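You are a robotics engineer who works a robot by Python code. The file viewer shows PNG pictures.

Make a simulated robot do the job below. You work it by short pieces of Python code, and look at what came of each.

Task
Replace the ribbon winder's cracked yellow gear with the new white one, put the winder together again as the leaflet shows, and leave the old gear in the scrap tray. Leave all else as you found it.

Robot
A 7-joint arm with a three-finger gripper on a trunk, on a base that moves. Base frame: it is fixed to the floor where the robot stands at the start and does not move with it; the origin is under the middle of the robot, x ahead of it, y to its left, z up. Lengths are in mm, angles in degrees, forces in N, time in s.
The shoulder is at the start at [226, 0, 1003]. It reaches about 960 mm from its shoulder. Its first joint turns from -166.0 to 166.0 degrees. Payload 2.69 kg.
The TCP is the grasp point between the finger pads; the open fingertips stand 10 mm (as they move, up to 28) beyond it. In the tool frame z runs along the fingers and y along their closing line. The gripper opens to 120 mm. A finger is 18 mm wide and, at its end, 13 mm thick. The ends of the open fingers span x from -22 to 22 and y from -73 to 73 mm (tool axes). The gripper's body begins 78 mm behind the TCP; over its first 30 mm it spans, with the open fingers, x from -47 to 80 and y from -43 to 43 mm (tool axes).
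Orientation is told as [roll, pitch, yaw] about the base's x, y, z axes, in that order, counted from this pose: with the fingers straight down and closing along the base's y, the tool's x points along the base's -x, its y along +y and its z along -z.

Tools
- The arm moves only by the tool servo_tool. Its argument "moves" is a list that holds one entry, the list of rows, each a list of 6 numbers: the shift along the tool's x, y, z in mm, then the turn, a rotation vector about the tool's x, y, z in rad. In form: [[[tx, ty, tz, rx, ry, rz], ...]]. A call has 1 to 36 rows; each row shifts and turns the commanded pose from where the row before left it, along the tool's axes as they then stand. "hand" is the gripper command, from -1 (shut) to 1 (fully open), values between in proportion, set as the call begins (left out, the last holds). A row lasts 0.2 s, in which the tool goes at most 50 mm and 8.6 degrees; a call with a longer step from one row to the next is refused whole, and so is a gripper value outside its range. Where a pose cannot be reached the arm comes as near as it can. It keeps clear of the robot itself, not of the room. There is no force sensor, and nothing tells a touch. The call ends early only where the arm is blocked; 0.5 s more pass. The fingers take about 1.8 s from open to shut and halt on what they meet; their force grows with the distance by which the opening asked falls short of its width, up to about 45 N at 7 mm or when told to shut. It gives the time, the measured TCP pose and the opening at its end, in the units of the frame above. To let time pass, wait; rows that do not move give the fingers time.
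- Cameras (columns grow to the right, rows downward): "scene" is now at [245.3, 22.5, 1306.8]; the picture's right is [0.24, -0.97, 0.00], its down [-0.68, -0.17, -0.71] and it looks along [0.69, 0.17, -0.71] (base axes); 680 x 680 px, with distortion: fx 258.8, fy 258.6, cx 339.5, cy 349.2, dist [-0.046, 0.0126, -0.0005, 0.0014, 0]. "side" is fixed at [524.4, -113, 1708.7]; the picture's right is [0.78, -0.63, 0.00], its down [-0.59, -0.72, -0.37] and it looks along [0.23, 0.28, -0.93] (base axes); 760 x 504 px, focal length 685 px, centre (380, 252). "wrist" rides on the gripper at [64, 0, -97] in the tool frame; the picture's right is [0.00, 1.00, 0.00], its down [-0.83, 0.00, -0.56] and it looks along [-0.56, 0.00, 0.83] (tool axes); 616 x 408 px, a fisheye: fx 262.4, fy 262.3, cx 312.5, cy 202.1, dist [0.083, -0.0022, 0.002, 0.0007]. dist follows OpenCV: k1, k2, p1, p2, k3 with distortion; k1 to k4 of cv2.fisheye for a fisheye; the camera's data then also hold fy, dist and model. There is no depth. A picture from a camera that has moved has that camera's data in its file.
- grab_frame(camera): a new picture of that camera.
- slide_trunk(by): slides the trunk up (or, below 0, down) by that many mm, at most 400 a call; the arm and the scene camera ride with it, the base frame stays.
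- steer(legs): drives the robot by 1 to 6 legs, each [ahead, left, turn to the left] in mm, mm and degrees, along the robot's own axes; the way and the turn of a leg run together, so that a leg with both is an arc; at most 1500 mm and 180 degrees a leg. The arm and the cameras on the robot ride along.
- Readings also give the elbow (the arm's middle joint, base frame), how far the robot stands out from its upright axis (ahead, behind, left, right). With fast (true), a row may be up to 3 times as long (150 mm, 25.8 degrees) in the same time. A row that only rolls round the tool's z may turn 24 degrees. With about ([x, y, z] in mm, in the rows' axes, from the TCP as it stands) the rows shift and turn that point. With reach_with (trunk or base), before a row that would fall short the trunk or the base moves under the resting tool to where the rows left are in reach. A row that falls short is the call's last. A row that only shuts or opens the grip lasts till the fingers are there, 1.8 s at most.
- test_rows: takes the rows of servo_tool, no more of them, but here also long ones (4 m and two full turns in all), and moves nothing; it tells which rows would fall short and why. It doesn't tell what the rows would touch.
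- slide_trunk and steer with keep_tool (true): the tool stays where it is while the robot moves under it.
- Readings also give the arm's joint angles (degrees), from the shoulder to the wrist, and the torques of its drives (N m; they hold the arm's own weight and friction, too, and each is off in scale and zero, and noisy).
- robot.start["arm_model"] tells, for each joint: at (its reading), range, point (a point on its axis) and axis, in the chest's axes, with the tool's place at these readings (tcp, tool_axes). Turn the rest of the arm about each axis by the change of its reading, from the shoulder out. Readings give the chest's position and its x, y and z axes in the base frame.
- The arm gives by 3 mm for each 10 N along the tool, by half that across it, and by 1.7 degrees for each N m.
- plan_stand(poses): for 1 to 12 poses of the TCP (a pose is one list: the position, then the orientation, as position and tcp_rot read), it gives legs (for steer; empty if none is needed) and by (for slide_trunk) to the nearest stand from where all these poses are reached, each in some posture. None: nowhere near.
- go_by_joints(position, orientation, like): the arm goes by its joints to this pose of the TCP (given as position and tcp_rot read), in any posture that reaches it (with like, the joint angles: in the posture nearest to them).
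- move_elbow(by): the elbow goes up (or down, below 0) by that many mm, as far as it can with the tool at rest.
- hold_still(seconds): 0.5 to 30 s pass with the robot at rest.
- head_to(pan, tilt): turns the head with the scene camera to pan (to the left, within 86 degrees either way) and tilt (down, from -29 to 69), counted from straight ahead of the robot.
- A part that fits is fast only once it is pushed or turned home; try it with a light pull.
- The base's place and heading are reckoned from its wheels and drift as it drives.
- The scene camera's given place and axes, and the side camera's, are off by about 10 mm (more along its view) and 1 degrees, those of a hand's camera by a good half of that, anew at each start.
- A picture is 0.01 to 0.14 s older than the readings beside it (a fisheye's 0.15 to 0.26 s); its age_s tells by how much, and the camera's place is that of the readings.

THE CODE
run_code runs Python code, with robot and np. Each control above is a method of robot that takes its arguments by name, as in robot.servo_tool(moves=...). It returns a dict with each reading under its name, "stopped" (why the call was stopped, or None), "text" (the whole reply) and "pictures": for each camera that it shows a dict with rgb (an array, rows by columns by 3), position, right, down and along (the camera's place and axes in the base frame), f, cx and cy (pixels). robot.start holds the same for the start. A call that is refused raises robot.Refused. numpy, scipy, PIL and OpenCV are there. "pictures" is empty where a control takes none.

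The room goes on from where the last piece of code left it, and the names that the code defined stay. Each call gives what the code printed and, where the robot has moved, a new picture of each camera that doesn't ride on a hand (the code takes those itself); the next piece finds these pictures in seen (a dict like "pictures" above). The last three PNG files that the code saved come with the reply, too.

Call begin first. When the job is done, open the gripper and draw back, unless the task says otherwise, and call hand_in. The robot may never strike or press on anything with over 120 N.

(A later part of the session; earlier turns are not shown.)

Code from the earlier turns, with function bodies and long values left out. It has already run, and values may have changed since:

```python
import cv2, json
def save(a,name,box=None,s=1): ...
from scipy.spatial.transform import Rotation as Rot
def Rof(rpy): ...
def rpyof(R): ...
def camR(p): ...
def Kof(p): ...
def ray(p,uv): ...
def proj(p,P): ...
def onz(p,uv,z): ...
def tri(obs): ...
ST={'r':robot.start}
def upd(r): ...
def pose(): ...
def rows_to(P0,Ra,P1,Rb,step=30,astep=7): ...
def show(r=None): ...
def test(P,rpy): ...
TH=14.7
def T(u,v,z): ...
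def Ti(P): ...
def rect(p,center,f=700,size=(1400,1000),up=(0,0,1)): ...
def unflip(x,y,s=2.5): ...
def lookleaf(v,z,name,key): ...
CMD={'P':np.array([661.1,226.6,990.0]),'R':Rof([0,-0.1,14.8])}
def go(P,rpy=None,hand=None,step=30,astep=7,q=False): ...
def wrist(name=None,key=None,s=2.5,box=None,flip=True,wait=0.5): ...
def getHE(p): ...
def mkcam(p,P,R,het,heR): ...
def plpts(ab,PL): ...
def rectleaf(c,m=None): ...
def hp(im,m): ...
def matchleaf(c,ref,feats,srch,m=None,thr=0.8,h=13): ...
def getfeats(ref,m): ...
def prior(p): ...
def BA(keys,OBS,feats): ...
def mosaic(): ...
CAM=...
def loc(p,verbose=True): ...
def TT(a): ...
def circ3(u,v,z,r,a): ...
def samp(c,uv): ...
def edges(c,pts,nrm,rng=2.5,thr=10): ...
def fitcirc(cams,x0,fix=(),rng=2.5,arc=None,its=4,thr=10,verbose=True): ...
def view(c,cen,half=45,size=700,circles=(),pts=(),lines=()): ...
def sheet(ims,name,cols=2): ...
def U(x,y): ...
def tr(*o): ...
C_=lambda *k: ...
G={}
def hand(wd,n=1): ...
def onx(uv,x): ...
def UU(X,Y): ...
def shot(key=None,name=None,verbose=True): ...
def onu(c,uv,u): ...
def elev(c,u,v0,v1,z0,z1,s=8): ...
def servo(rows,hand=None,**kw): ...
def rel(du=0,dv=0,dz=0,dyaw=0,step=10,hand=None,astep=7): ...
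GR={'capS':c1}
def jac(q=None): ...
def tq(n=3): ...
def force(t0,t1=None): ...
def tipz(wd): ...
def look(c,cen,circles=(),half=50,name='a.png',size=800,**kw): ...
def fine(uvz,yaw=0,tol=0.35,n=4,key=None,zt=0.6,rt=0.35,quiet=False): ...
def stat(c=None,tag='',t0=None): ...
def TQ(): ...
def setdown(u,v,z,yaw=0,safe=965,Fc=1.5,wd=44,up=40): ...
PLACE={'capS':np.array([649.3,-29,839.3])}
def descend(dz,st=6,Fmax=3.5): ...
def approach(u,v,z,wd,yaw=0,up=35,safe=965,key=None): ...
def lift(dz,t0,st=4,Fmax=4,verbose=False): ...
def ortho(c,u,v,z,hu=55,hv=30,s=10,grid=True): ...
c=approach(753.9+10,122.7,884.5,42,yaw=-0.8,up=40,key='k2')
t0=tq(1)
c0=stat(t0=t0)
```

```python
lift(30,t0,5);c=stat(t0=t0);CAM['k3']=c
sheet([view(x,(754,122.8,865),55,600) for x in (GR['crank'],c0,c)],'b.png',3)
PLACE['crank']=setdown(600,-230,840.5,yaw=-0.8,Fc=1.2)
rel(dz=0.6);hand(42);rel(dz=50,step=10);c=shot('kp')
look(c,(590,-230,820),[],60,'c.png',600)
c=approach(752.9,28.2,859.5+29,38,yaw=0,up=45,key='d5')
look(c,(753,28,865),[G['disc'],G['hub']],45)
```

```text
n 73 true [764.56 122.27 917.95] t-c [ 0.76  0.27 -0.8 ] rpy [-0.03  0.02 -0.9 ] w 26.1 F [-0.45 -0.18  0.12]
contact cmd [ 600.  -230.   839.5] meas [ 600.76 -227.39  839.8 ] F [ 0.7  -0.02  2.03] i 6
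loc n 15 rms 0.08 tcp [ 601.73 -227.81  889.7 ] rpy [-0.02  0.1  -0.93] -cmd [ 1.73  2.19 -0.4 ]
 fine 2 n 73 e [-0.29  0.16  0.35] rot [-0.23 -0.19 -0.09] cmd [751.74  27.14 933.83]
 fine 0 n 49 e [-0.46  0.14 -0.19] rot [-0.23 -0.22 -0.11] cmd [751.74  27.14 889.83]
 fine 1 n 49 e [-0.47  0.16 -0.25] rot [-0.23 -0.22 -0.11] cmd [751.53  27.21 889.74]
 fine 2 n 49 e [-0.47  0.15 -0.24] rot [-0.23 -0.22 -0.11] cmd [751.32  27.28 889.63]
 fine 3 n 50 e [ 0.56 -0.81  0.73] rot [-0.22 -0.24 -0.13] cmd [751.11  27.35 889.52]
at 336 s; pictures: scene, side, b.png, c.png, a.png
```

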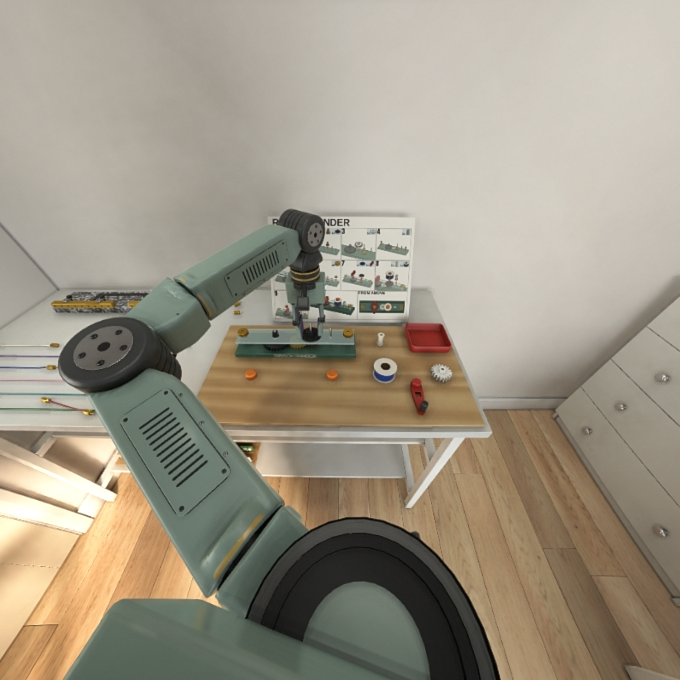

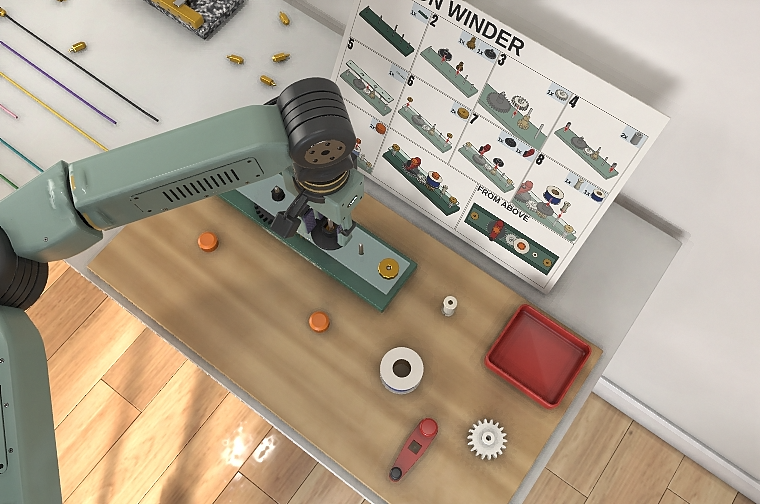

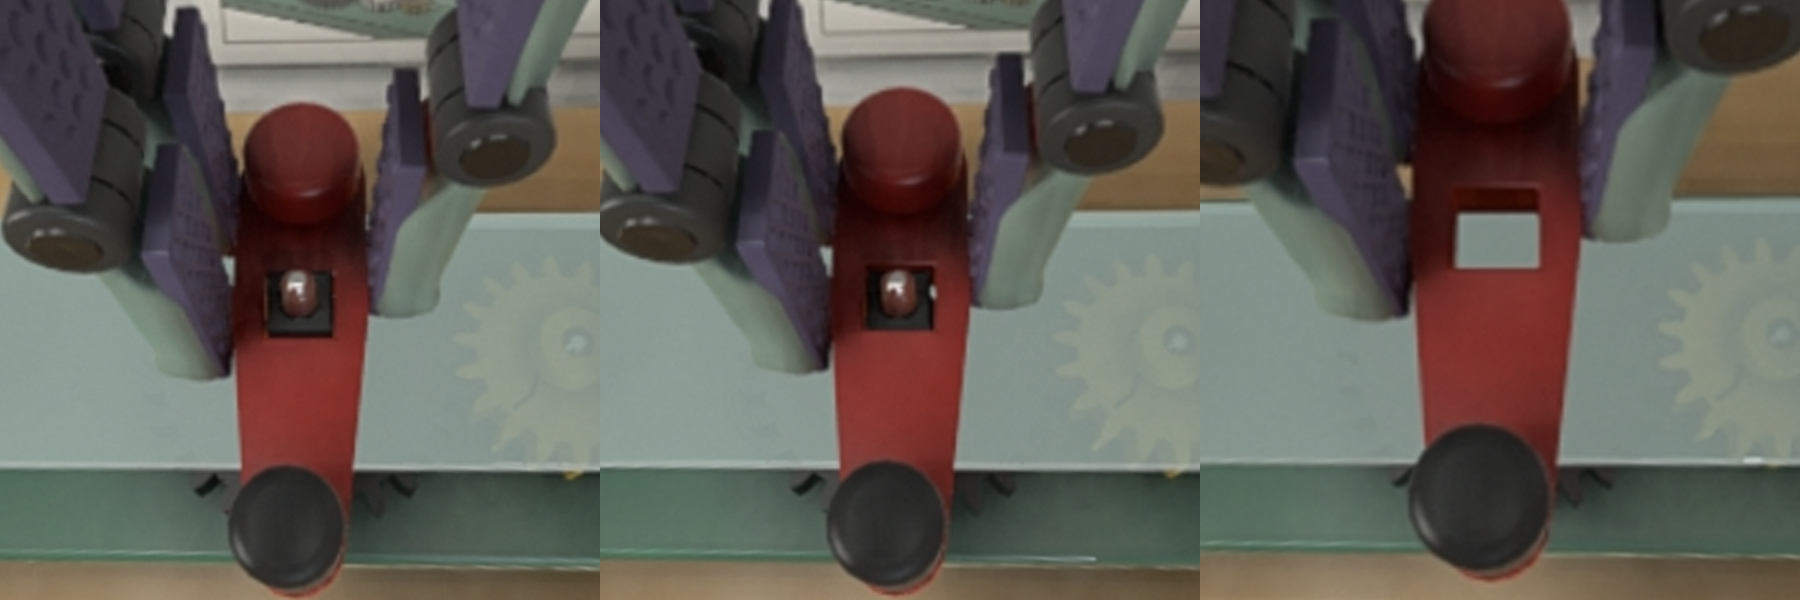

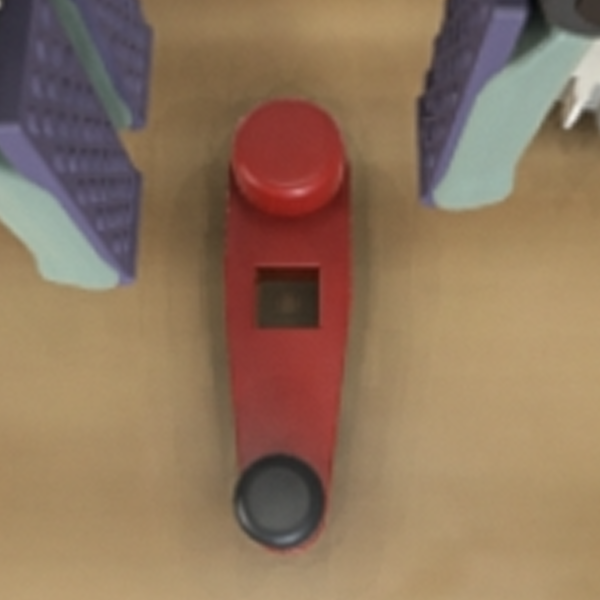

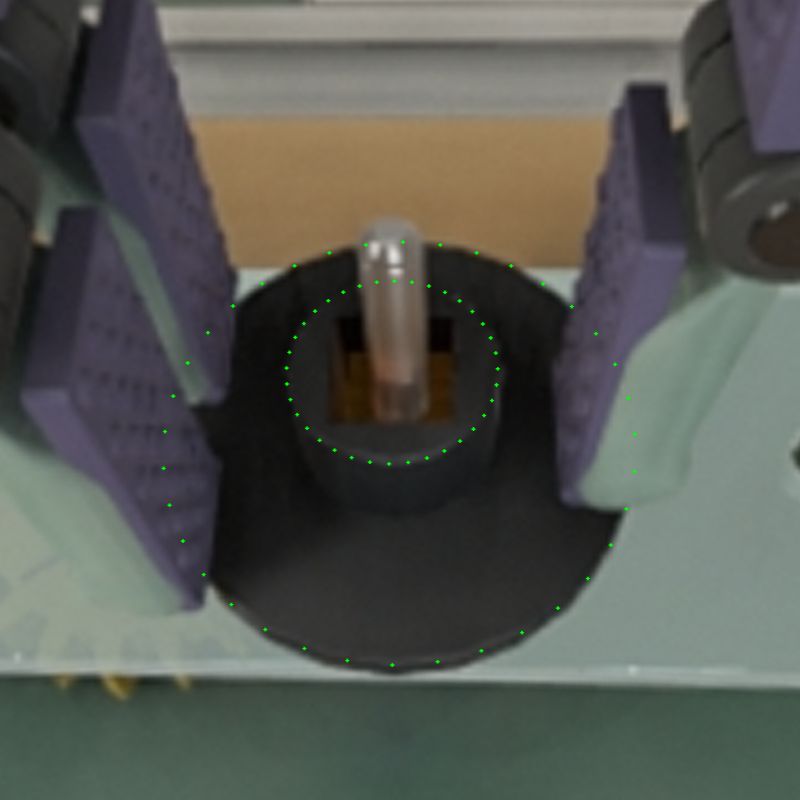

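```python
rel(dv=-0.7,dz=0.5);stat()
t0=tq(1);hand(16,2);GR['disc']=stat(tag='grip',t0=t0)
lift(4,t0,2,verbose=True);c0=stat(t0=t0)
lift(12,t0,4,verbose=True);c1=stat(t0=t0)
lift(40,t0,8);c=stat(t0=t0);CAM['d6']=c
sheet([view(x,(753,28,z),50,600) for x,z in ((GR['disc'],865),(c1,865),(c,890))],'b.png',3)
```

```text
n 49 true [752.38  28.02 888.75] t-c [ 1.28  1.37 -1.27] rpy [0.27 0.15 0.11] w 38.4 F 
grip n 48 true [752.56  28.09 888.52] t-c [ 1.45  1.44 -1.51] rpy [0.26 0.15 0.07] w 22.3 F [ 0.04  0.02 -0.09]
892.0 [-0.17 -0.13 -0.76];894.0 [-0.26 -0.03 -0.77]; n 50 true [752.59  28.09 891.44] t-c [ 1.48  1.45 -2.58] rpy [0.26 0.17 0.07] w 22.3 F [ 0.02 -0.08  0.12]
898.0 [-0.35 -0.24 -1.06];902.0 [-0.51 -0.11 -1.13];906.0 [-0.64  0.04 -0.5 ]; n 55 true [752.69  28.21 904.1 ] t-c [ 1.59  1.56 -1.93] rpy [0.27 0.14 0.09] w 22.3 F [-0.17 -0.2   0.02]
 n 72 true [752.14  27.78 945.38] t-c [ 1.04  1.13 -0.64] rpy [0.27 0.17 0.07] w 22.3 F [-0.86 -0.51  0.33]
at 349 s; pictures: scene, side, b.png
```

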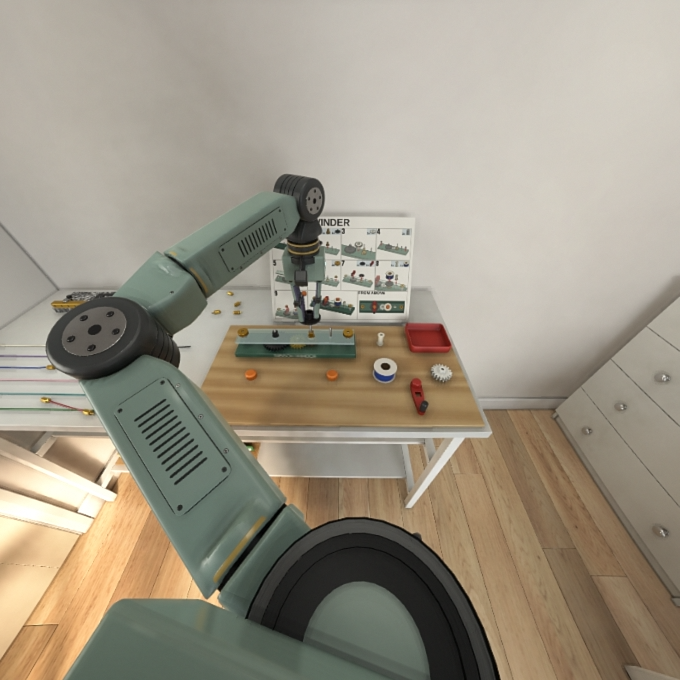

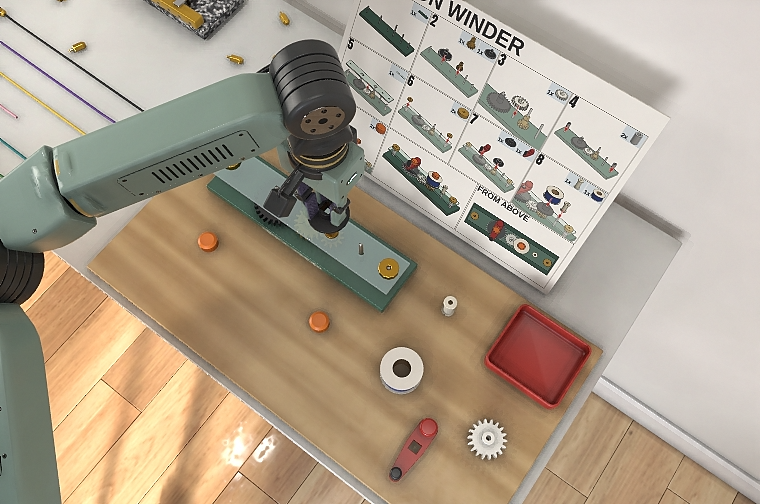

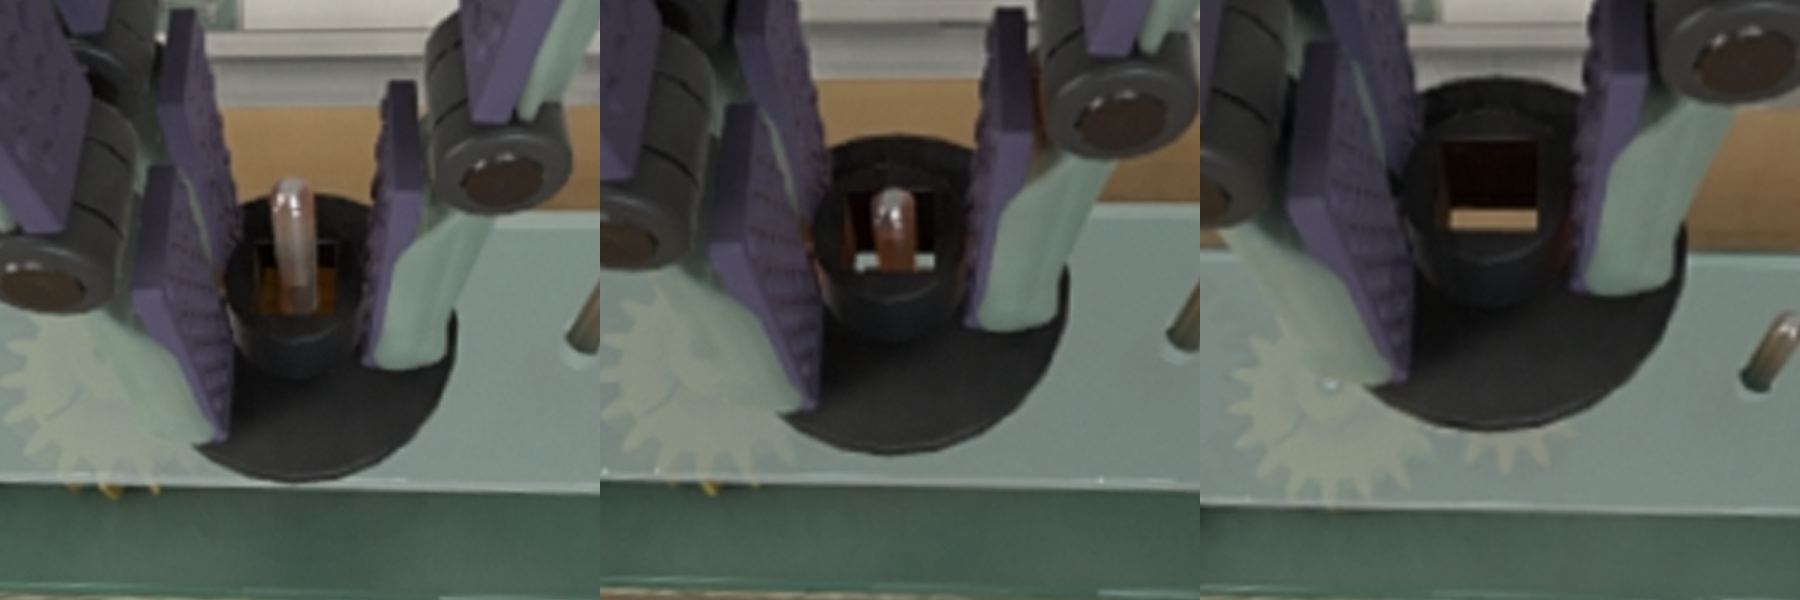

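```python
PLACE['disc']=setdown(572,-125,845.5,Fc=1.2)
rel(dz=0.6);hand(38);rel(dz=50,step=10);c=shot('dp')
look(c,(572,-125,820),[],50,'c.png',600)
c=approach(753.1,-69.1,884,42,yaw=0,up=45,key='n0')
t0=tq(1);hand(20,2);GR['nutR']=stat(tag='grip',t0=t0);cs=[c,GR['nutR']]
for i in range(3):
    rel(dz=1.5);c=stat(tag='up',t0=t0)
sheet([view(x,(753,-69,860),45,600,[G['nutRb']]) for x in cs+[c]],'a.png',3)
```

```text
contact cmd [ 572.  -125.   843.5] meas [ 571.31 -120.93  843.8 ] F [ 0.69 -0.47  1.28] i 7
loc n 22 rms 0.10 tcp [ 574.25 -123.48  893.47] rpy [ 0.36  0.23 -0.23] -cmd [ 2.25  1.52 -0.63]
 fine 1 n 43 e [-0.39 -0.24  0.31] rot [ 0.21 -0.08 -0.07] cmd [751.33 -70.73 930.48]
 fine 0 n 28 e [ 0.25 -0.11 -2.09] rot [ 0.2  -0.04 -0.09] cmd [751.33 -70.73 886.48]
 fine 1 n 29 e [ 0.21 -0.12 -0.27] rot [ 0.22 -0.12 -0.08] cmd [751.45 -70.78 884.69]
grip n 30 true [752.89 -69.69 884.12] t-c [ 1.45  1.09 -0.58] rpy [-0.07  0.1   0.03] w 26.3 F [ 0.05 -3.03  0.14]
up n 29 true [752.92 -69.63 884.15] t-c [ 1.47  1.15 -2.04] rpy [-0.08  0.15  0.02] w 26.3 F [ 0.02 -2.95 -1.9 ]
up n 30 true [752.93 -69.59 884.04] t-c [ 1.48  1.19 -3.66] rpy [-0.05  0.16 -0.02] w 26.3 F [ 0.01 -3.13 -6.05]
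up n 29 true [753.01 -69.68 884.29] t-c [ 1.56  1.1  -4.9 ] rpy [ 0.1   0.31 -0.01] w 26.3 F [ -1.41  -1.05 -10.77]
at 384 s; pictures: scene, side, c.png, a.png
```

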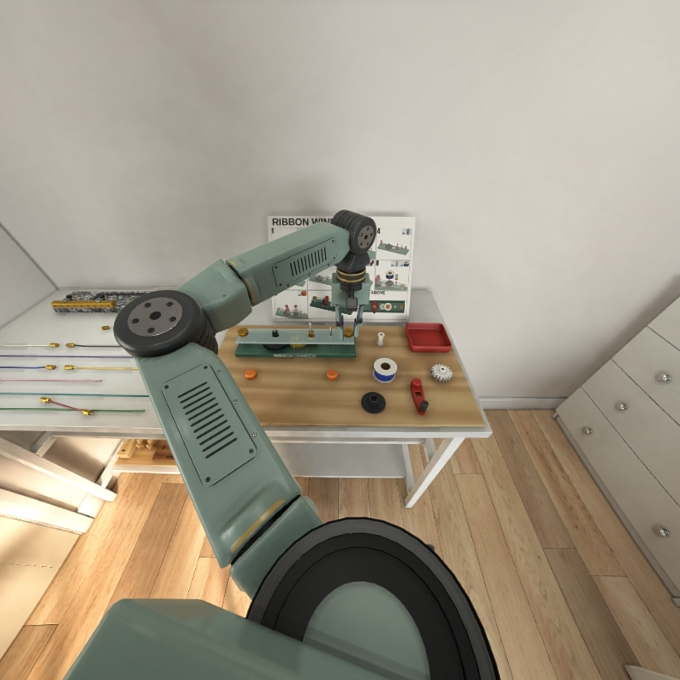

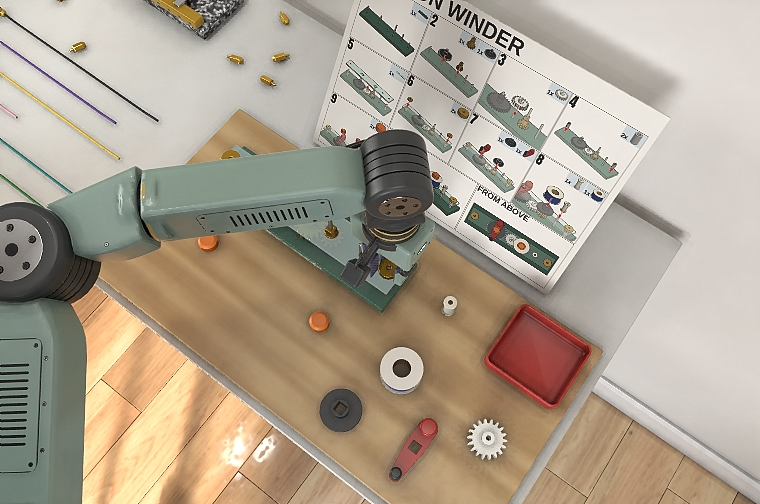

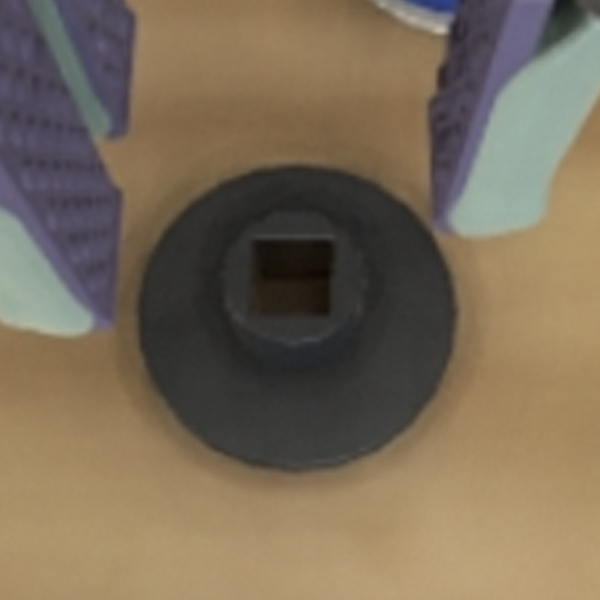

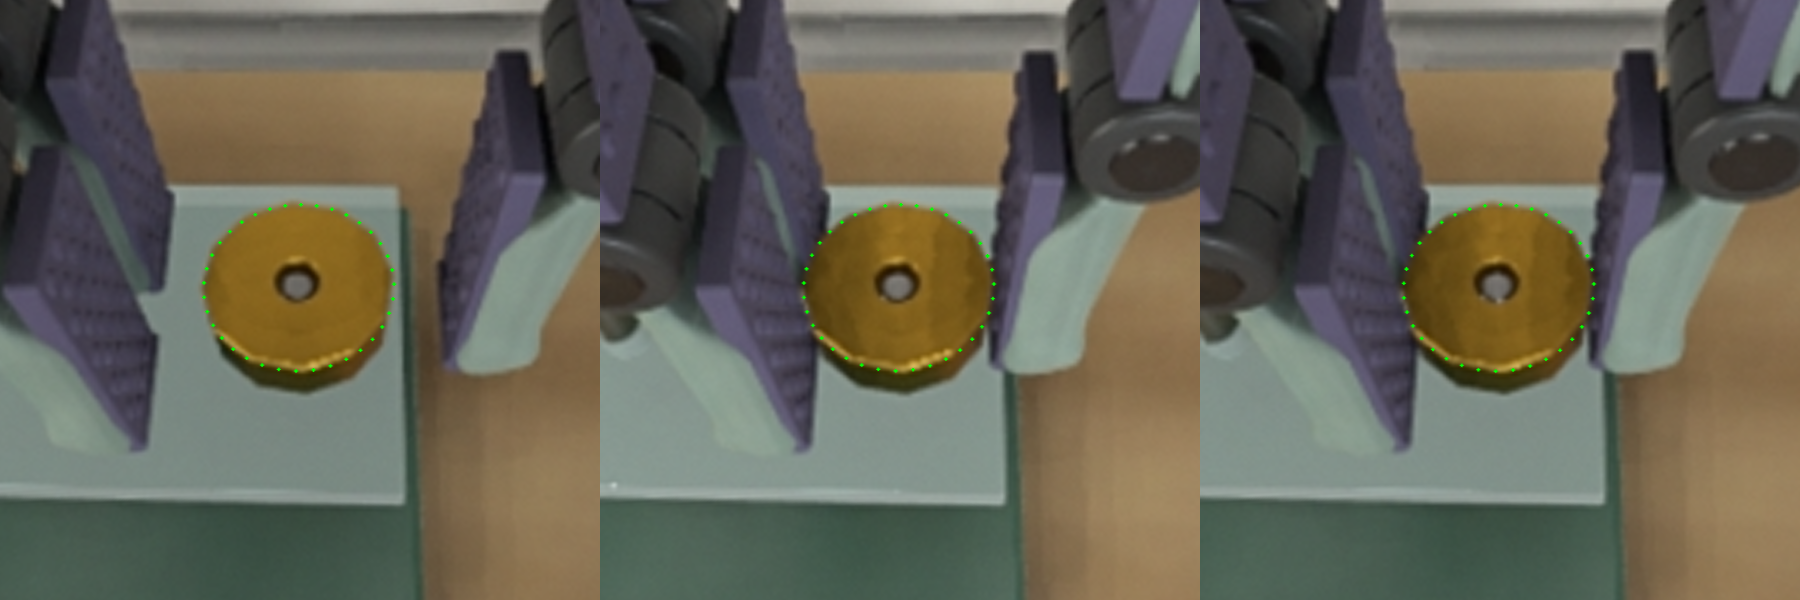

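```python
rel(dz=-4.3,dv=-0.5);c=stat(t0=t0)
def turn(deg,off=(0,0.8),dz=0,astep=7):
    n=int(np.ceil(abs(deg)/astep));rows=[];o=np.array([off[0],off[1],0.])
    for i in range(n):
        rv=np.array([0,0,-np.radians(deg/n)]);Rr=Rot.from_rotvec(rv).as_matrix()
        rows.append([float(x) for x in np.r_[o-Rr@o+[0,0,-dz/n],rv]])
    return servo(rows)
cs=[c]
for d in (5,5,10,10,15):
    turn(d);c=stat(tag='turn',t0=t0);print('   tq7',TQ()[6],'cmd yaw',rpyof(CMD['R'])[2]-TH);cs.append(c)
sheet([ortho(x,753.1,-68.8,865.5,25,25,12) for x in cs],'a.png',3)
```

```text
n 29 true [753.02 -69.73 884.28] t-c [ 1.57  1.55 -0.62] rpy [0.15 0.27 0.04] w 26.3 F [-1.12  0.04 -3.21]
turn n 25 true [752.9  -69.69 884.38] t-c [ 1.38  1.59 -0.52] rpy [0.05 0.05 4.87] w 26.3 F [-0.93 -3.33 -2.64]
   tq7 -0.14 cmd yaw 5.246624224340479
turn n 32 true [752.87 -69.87 884.19] t-c [ 1.28  1.4  -0.7 ] rpy [ 0.06 -0.05 10.11] w 26.3 F [-1.07 -2.95 -0.19]
   tq7 -0.13 cmd yaw 10.246642448588172
turn n 45 true [753.02 -69.84 884.27] t-c [ 1.3   1.39 -0.63] rpy [ 0.05 -0.01 20.05] w 26.3 F [-0.77 -2.78 -0.21]
   tq7 -0.11 cmd yaw 20.246668238671074
turn n 48 true [753.23 -69.8  884.61] t-c [ 1.38  1.37 -0.28] rpy [ 0.14  0.12 29.96] w 26.3 F [-0.92 -3.02 -0.88]
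   tq7 -0.13 cmd yaw 30.24667741074376
turn n 52 true [753.48 -69.63 884.88] t-c [ 1.47  1.42 -0.01] rpy [ 0.21  0.21 44.87] w 26.3 F [-1.13 -2.68  0.92]
   tq7 -0.1 cmd yaw 45.246658176392145
at 391 s; pictures: scene, side, a.png
```

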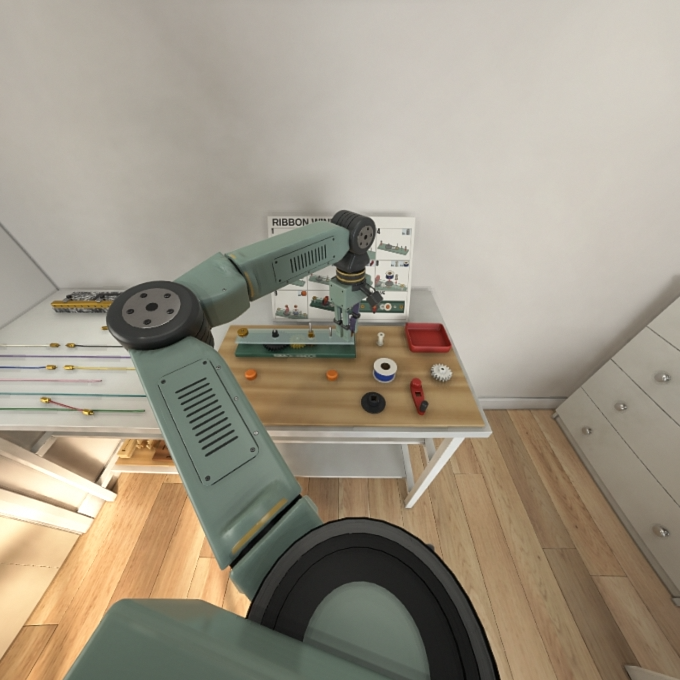

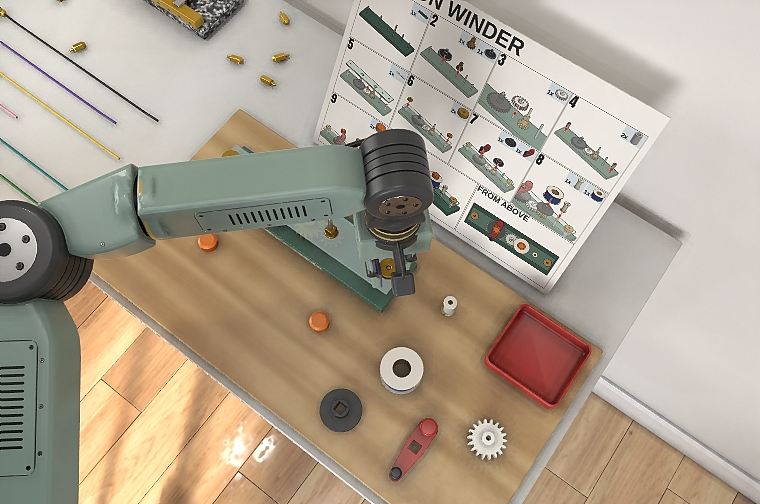

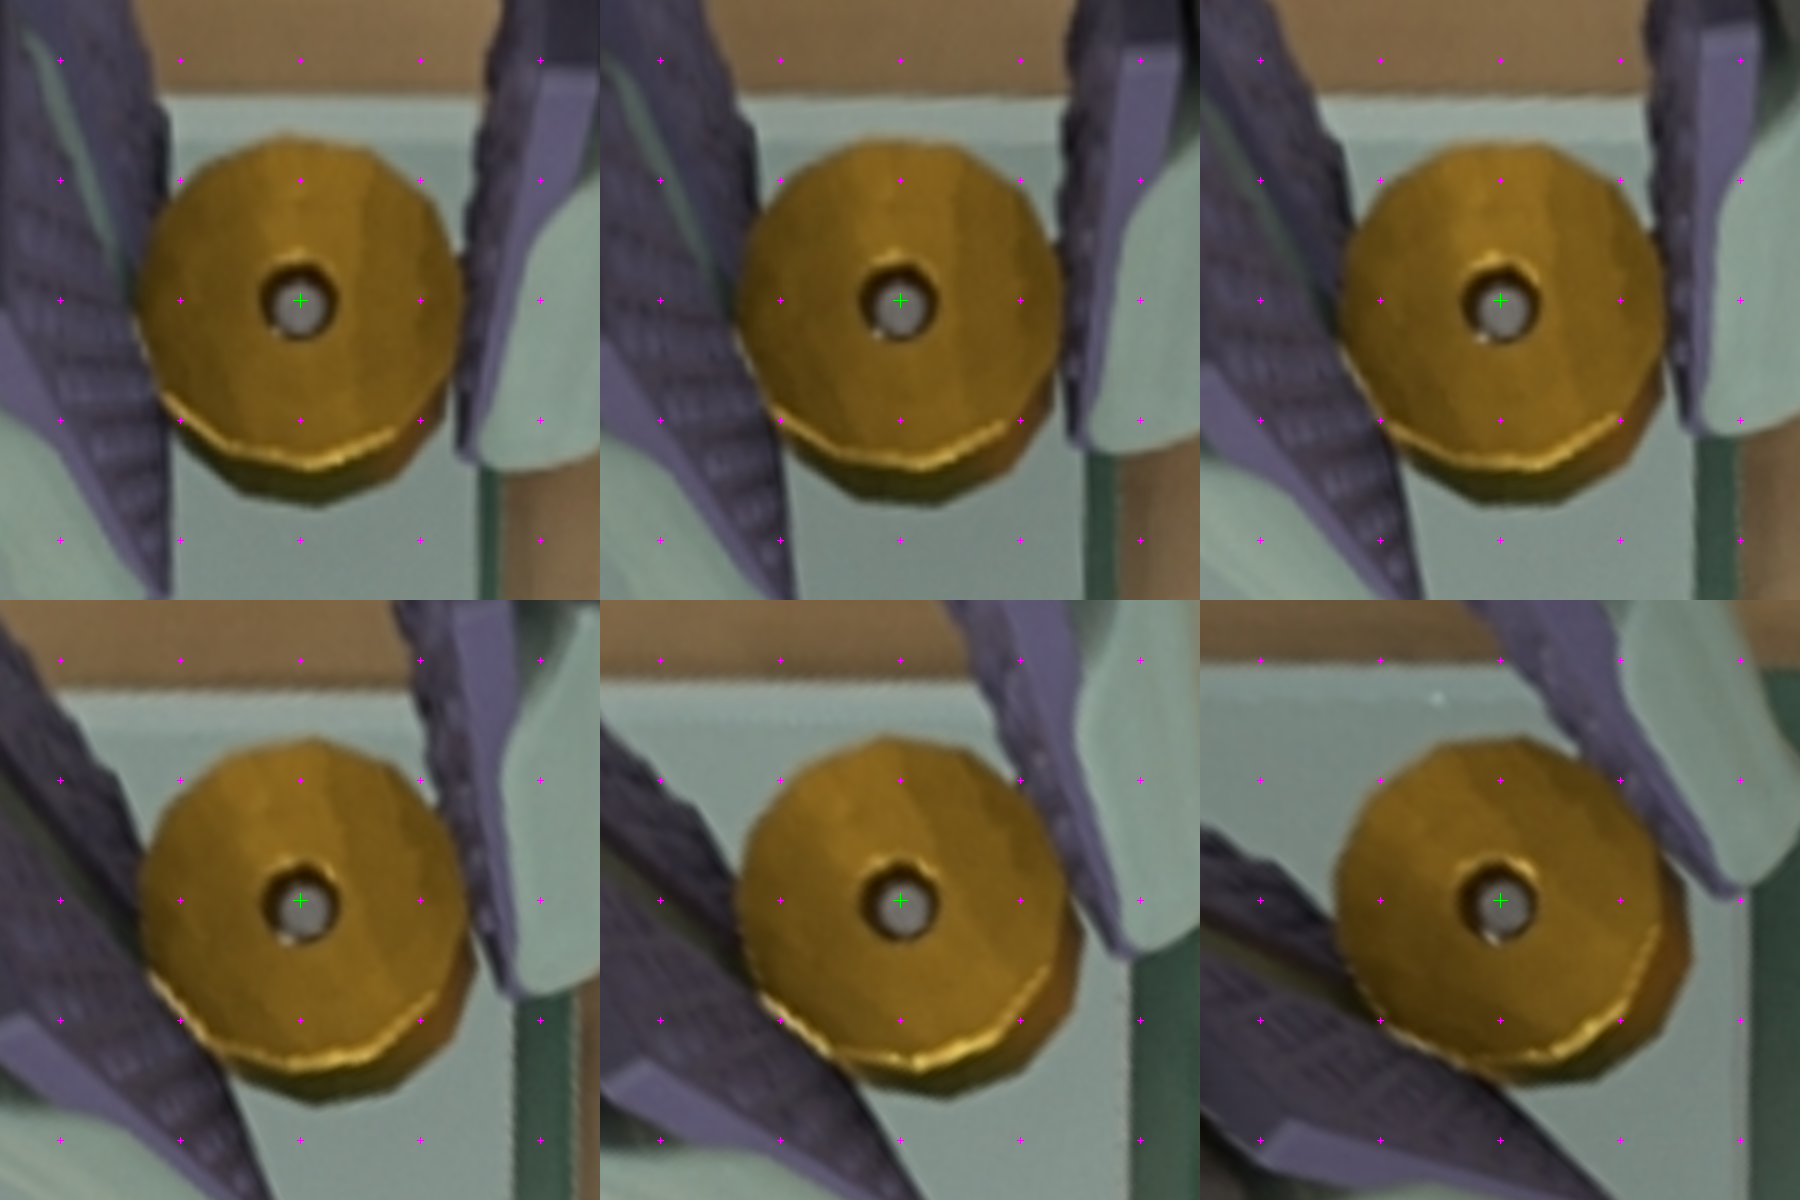

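```python
NR={'turn':45.}
def unscrew(total,st=30,pitch=3.0,Ft=-2.0,off=(0,0.8)):
    z0=None
    for i in range(int(round(total/st))):
        F=force(t0);dz=pitch*st/360+np.clip((F[2]-Ft)*0.2,-0.6,0.8)
        turn(st,off,dz);NR['turn']+=st
        c=shot(verbose=False);F=force(t0)
        print(NR['turn'],'n',c['n'],'true',Ti(c['P']),'cmd',Ti(CMD['P']),'F',F,'tq7',TQ()[6],'j7',ST['r']['joint angles'][6],'w',ST['r']['width'])
    return c
c=unscrew(150)
wrist('a.png',s=2,wait=0);
```

```text
75.0 n 36 true [753.9  -69.43 885.06] cmd [752.22 -70.68 885.73] F [-4.39 -3.44 -1.27] tq7 -0.09 j7 58.9 w 26.3
105.0 n 38 true [754.24 -68.86 884.99] cmd [752.21 -70.27 886.13] F [-2.68 -3.5  -3.42] tq7 -0.05 j7 29.2 w 26.3
135.0 n 10 true [753.09 -69.09 885.58] cmd [752.01 -69.91 886.09] F [ 0.11 -3.75 -3.26] tq7 -0.02 j7 -0.4 w 26.3
165.0 n 0 true [752.35 -68.72 885.82] cmd [751.65 -69.7  886.09] F [ 0.2  -1.55 -1.11] tq7 -0.08 j7 -31.0 w 26.3
195.0 n 0 true [751.89 -68.85 886.01] cmd [751.23 -69.7  886.51] F [ 0.22 -1.57 -1.26] tq7 -0.04 j7 -60.9 w 26.3
at 400 s; pictures: scene, side, a.png
```

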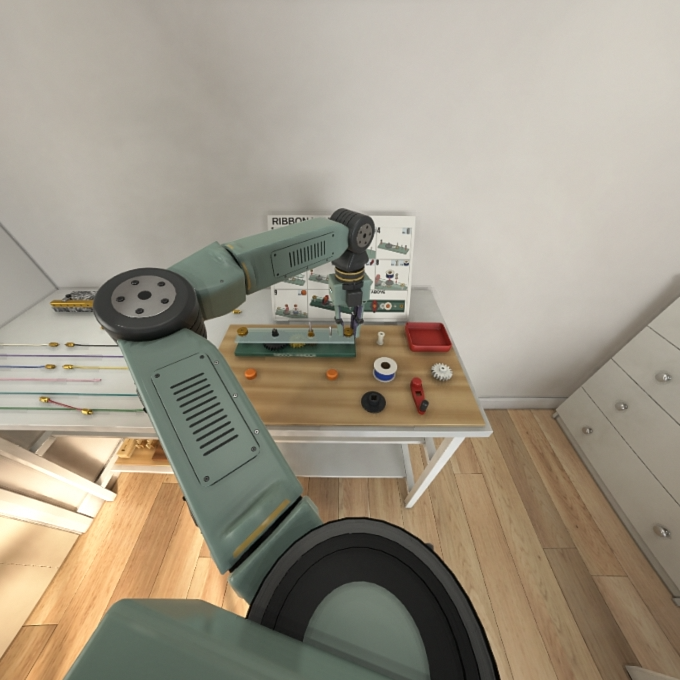

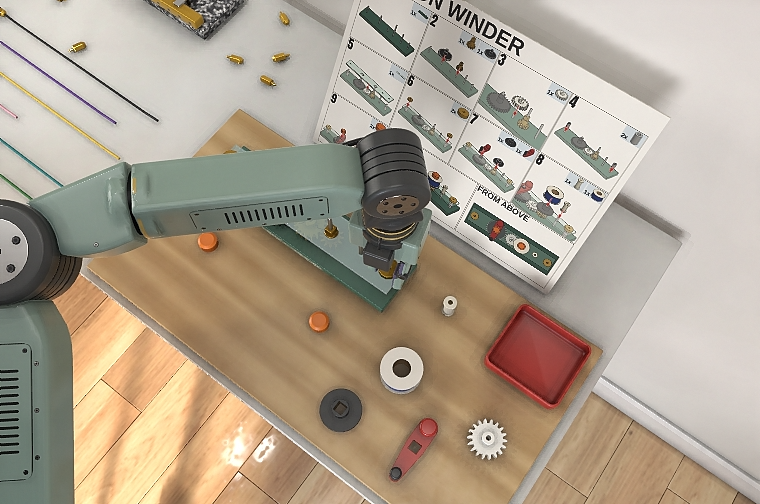

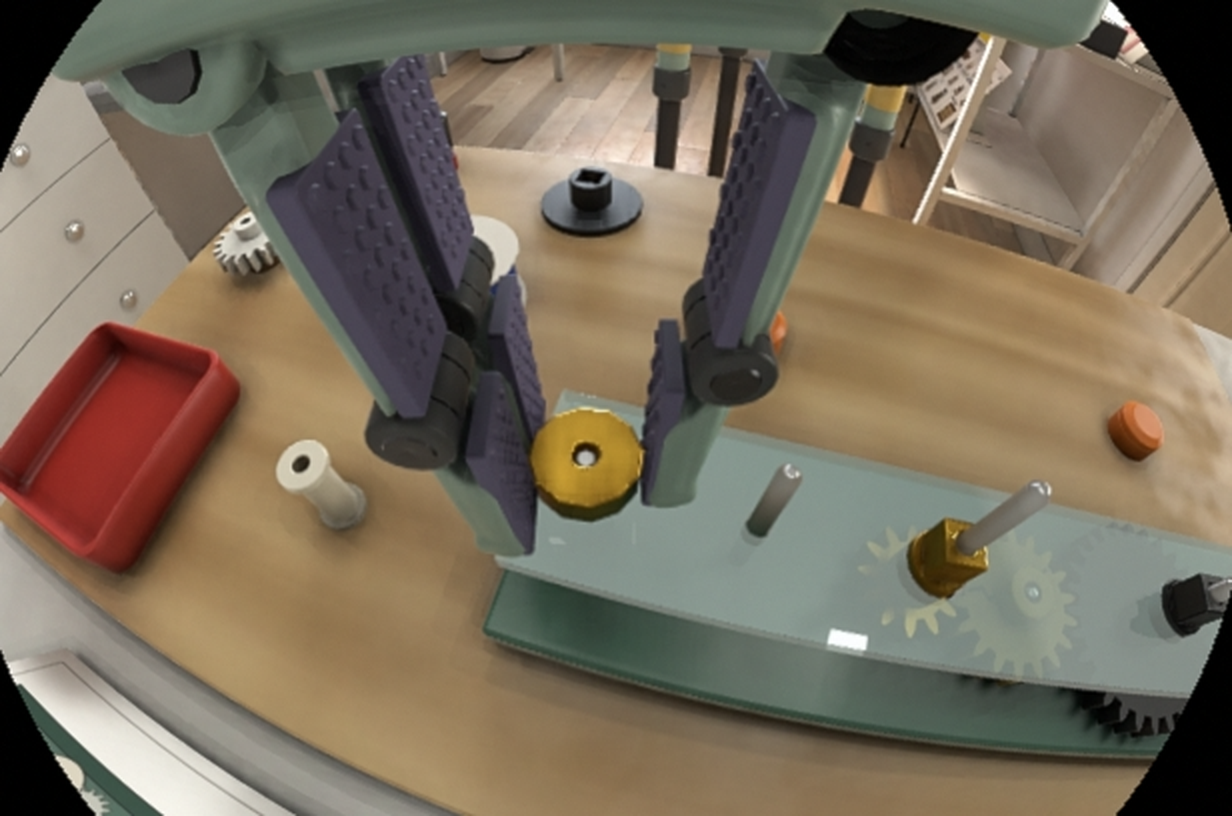

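```python
c=unscrew(90)
for i in range(2):
    rel(dz=1);upd(robot.hold_still(seconds=0.5));print(force(t0),Ti(pose()[0]))
wrist('a.png',s=2,wait=0);
```

```text
225.0 n 13 true [751.85 -67.85 885.29] cmd [750.87 -69.91 886.91] F [ 1.73 -1.74 -3.71] tq7 -0.07 j7 -91.1 w 26.3
255.0 n 33 true [752.01 -68.34 884.95] cmd [750.67 -70.27 886.82] F [-3.17  1.93 -4.25] tq7 0.03 j7 -121.0 w 26.3
285.0 n 22 true [751.88 -69.23 885.11] cmd [750.67 -70.69 886.62] F [-4.41  0.33 -3.91] tq7 0.02 j7 -149.7 w 26.3
[-4.71  2.09 -5.64] [751.73 -68.09 885.5 ]
[-5.44  0.38 -8.52] [751.73 -68.09 885.5 ]
at 407 s; pictures: scene, side, a.png
```

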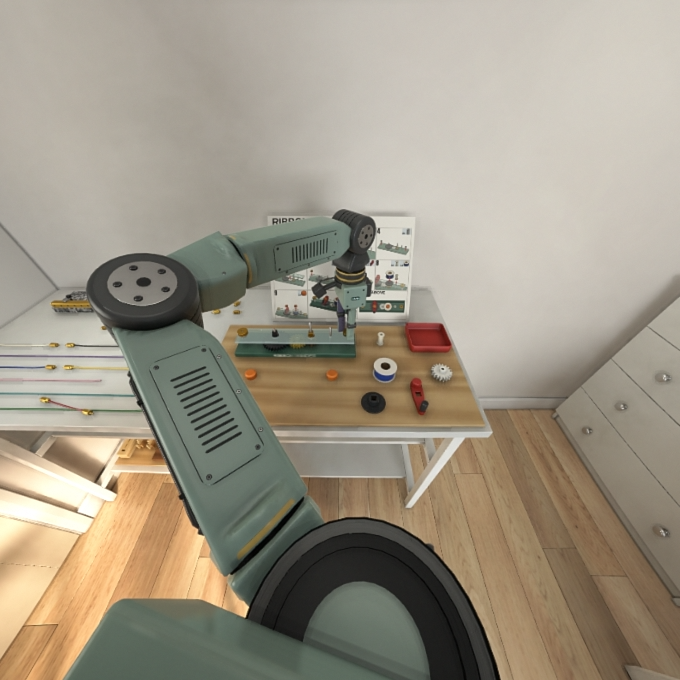

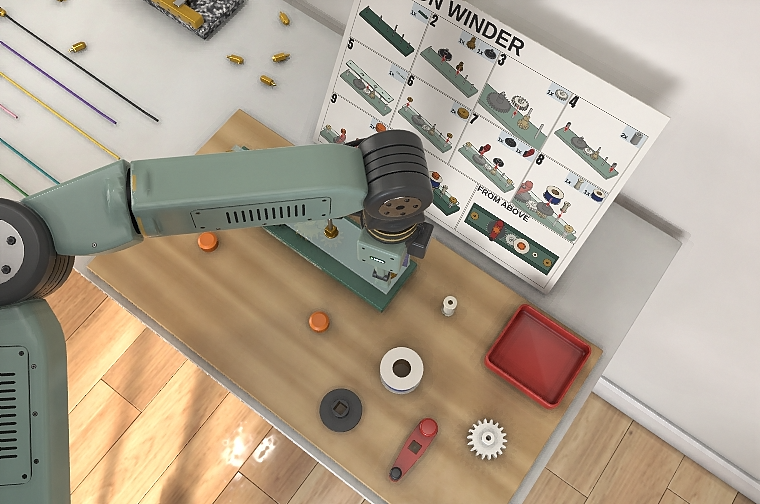

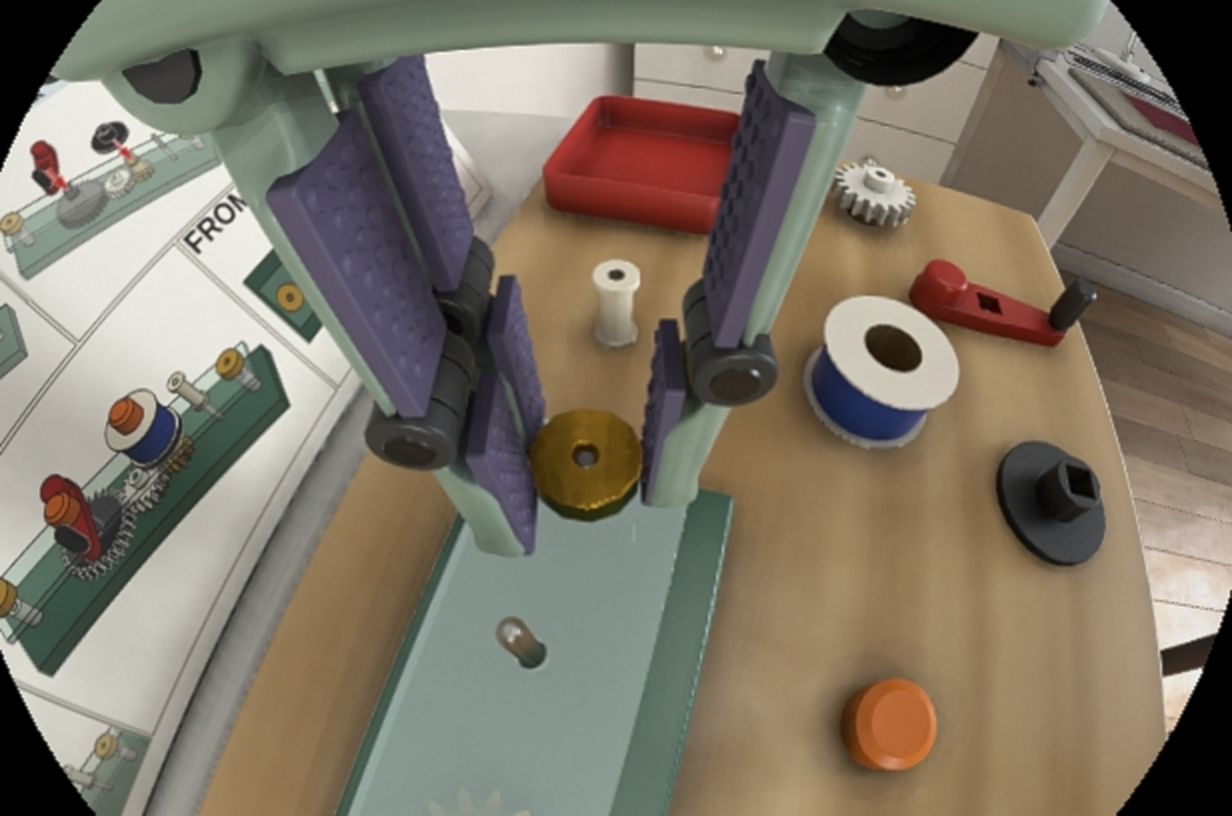

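```python
rel(dz=-2.5);hand(42)
def unwind(deg):
    n=int(np.ceil(abs(deg)/20));servo([[0,0,0,0,0,float(np.radians(deg/n))]]*n)
unwind(285)
c=fine((752.9,-69.6,885),0,key='n1',n=3)
a=fitcirc([CAM['n0']],(753.1,-68.8,865.5,3.3),fix=(0,));b=fitcirc([c],(753.1,-68.8,866,3.3),fix=(0,))
sheet([ortho(x,753.1,-68.8,865.5,20,20,20) for x in (CAM['n0'],c)],'a.png',2)
```

```text
fine 0 n 29 e [-0.01 -0.77 -1.49] rot [-0.15 -0.06 -0.09] cmd [750.67 -70.69 886.12]
 fine 1 n 28 e [ 0.04 -0.71 -0.31] rot [-0.18 -0.01 -0.16] cmd [750.66 -71.15 884.93]
 fine 2 n 28 e [ 0.02  0.27 -0.37] rot [-0.16 -0.03 -0.16] cmd [750.68 -71.56 884.79]
circle [753.1  -68.67 865.44   3.23] n 68 mad 0.13
circle [753.1  -68.49 866.03   3.24] n 72 mad 0.13
at 415 s; pictures: scene, side, a.png
```

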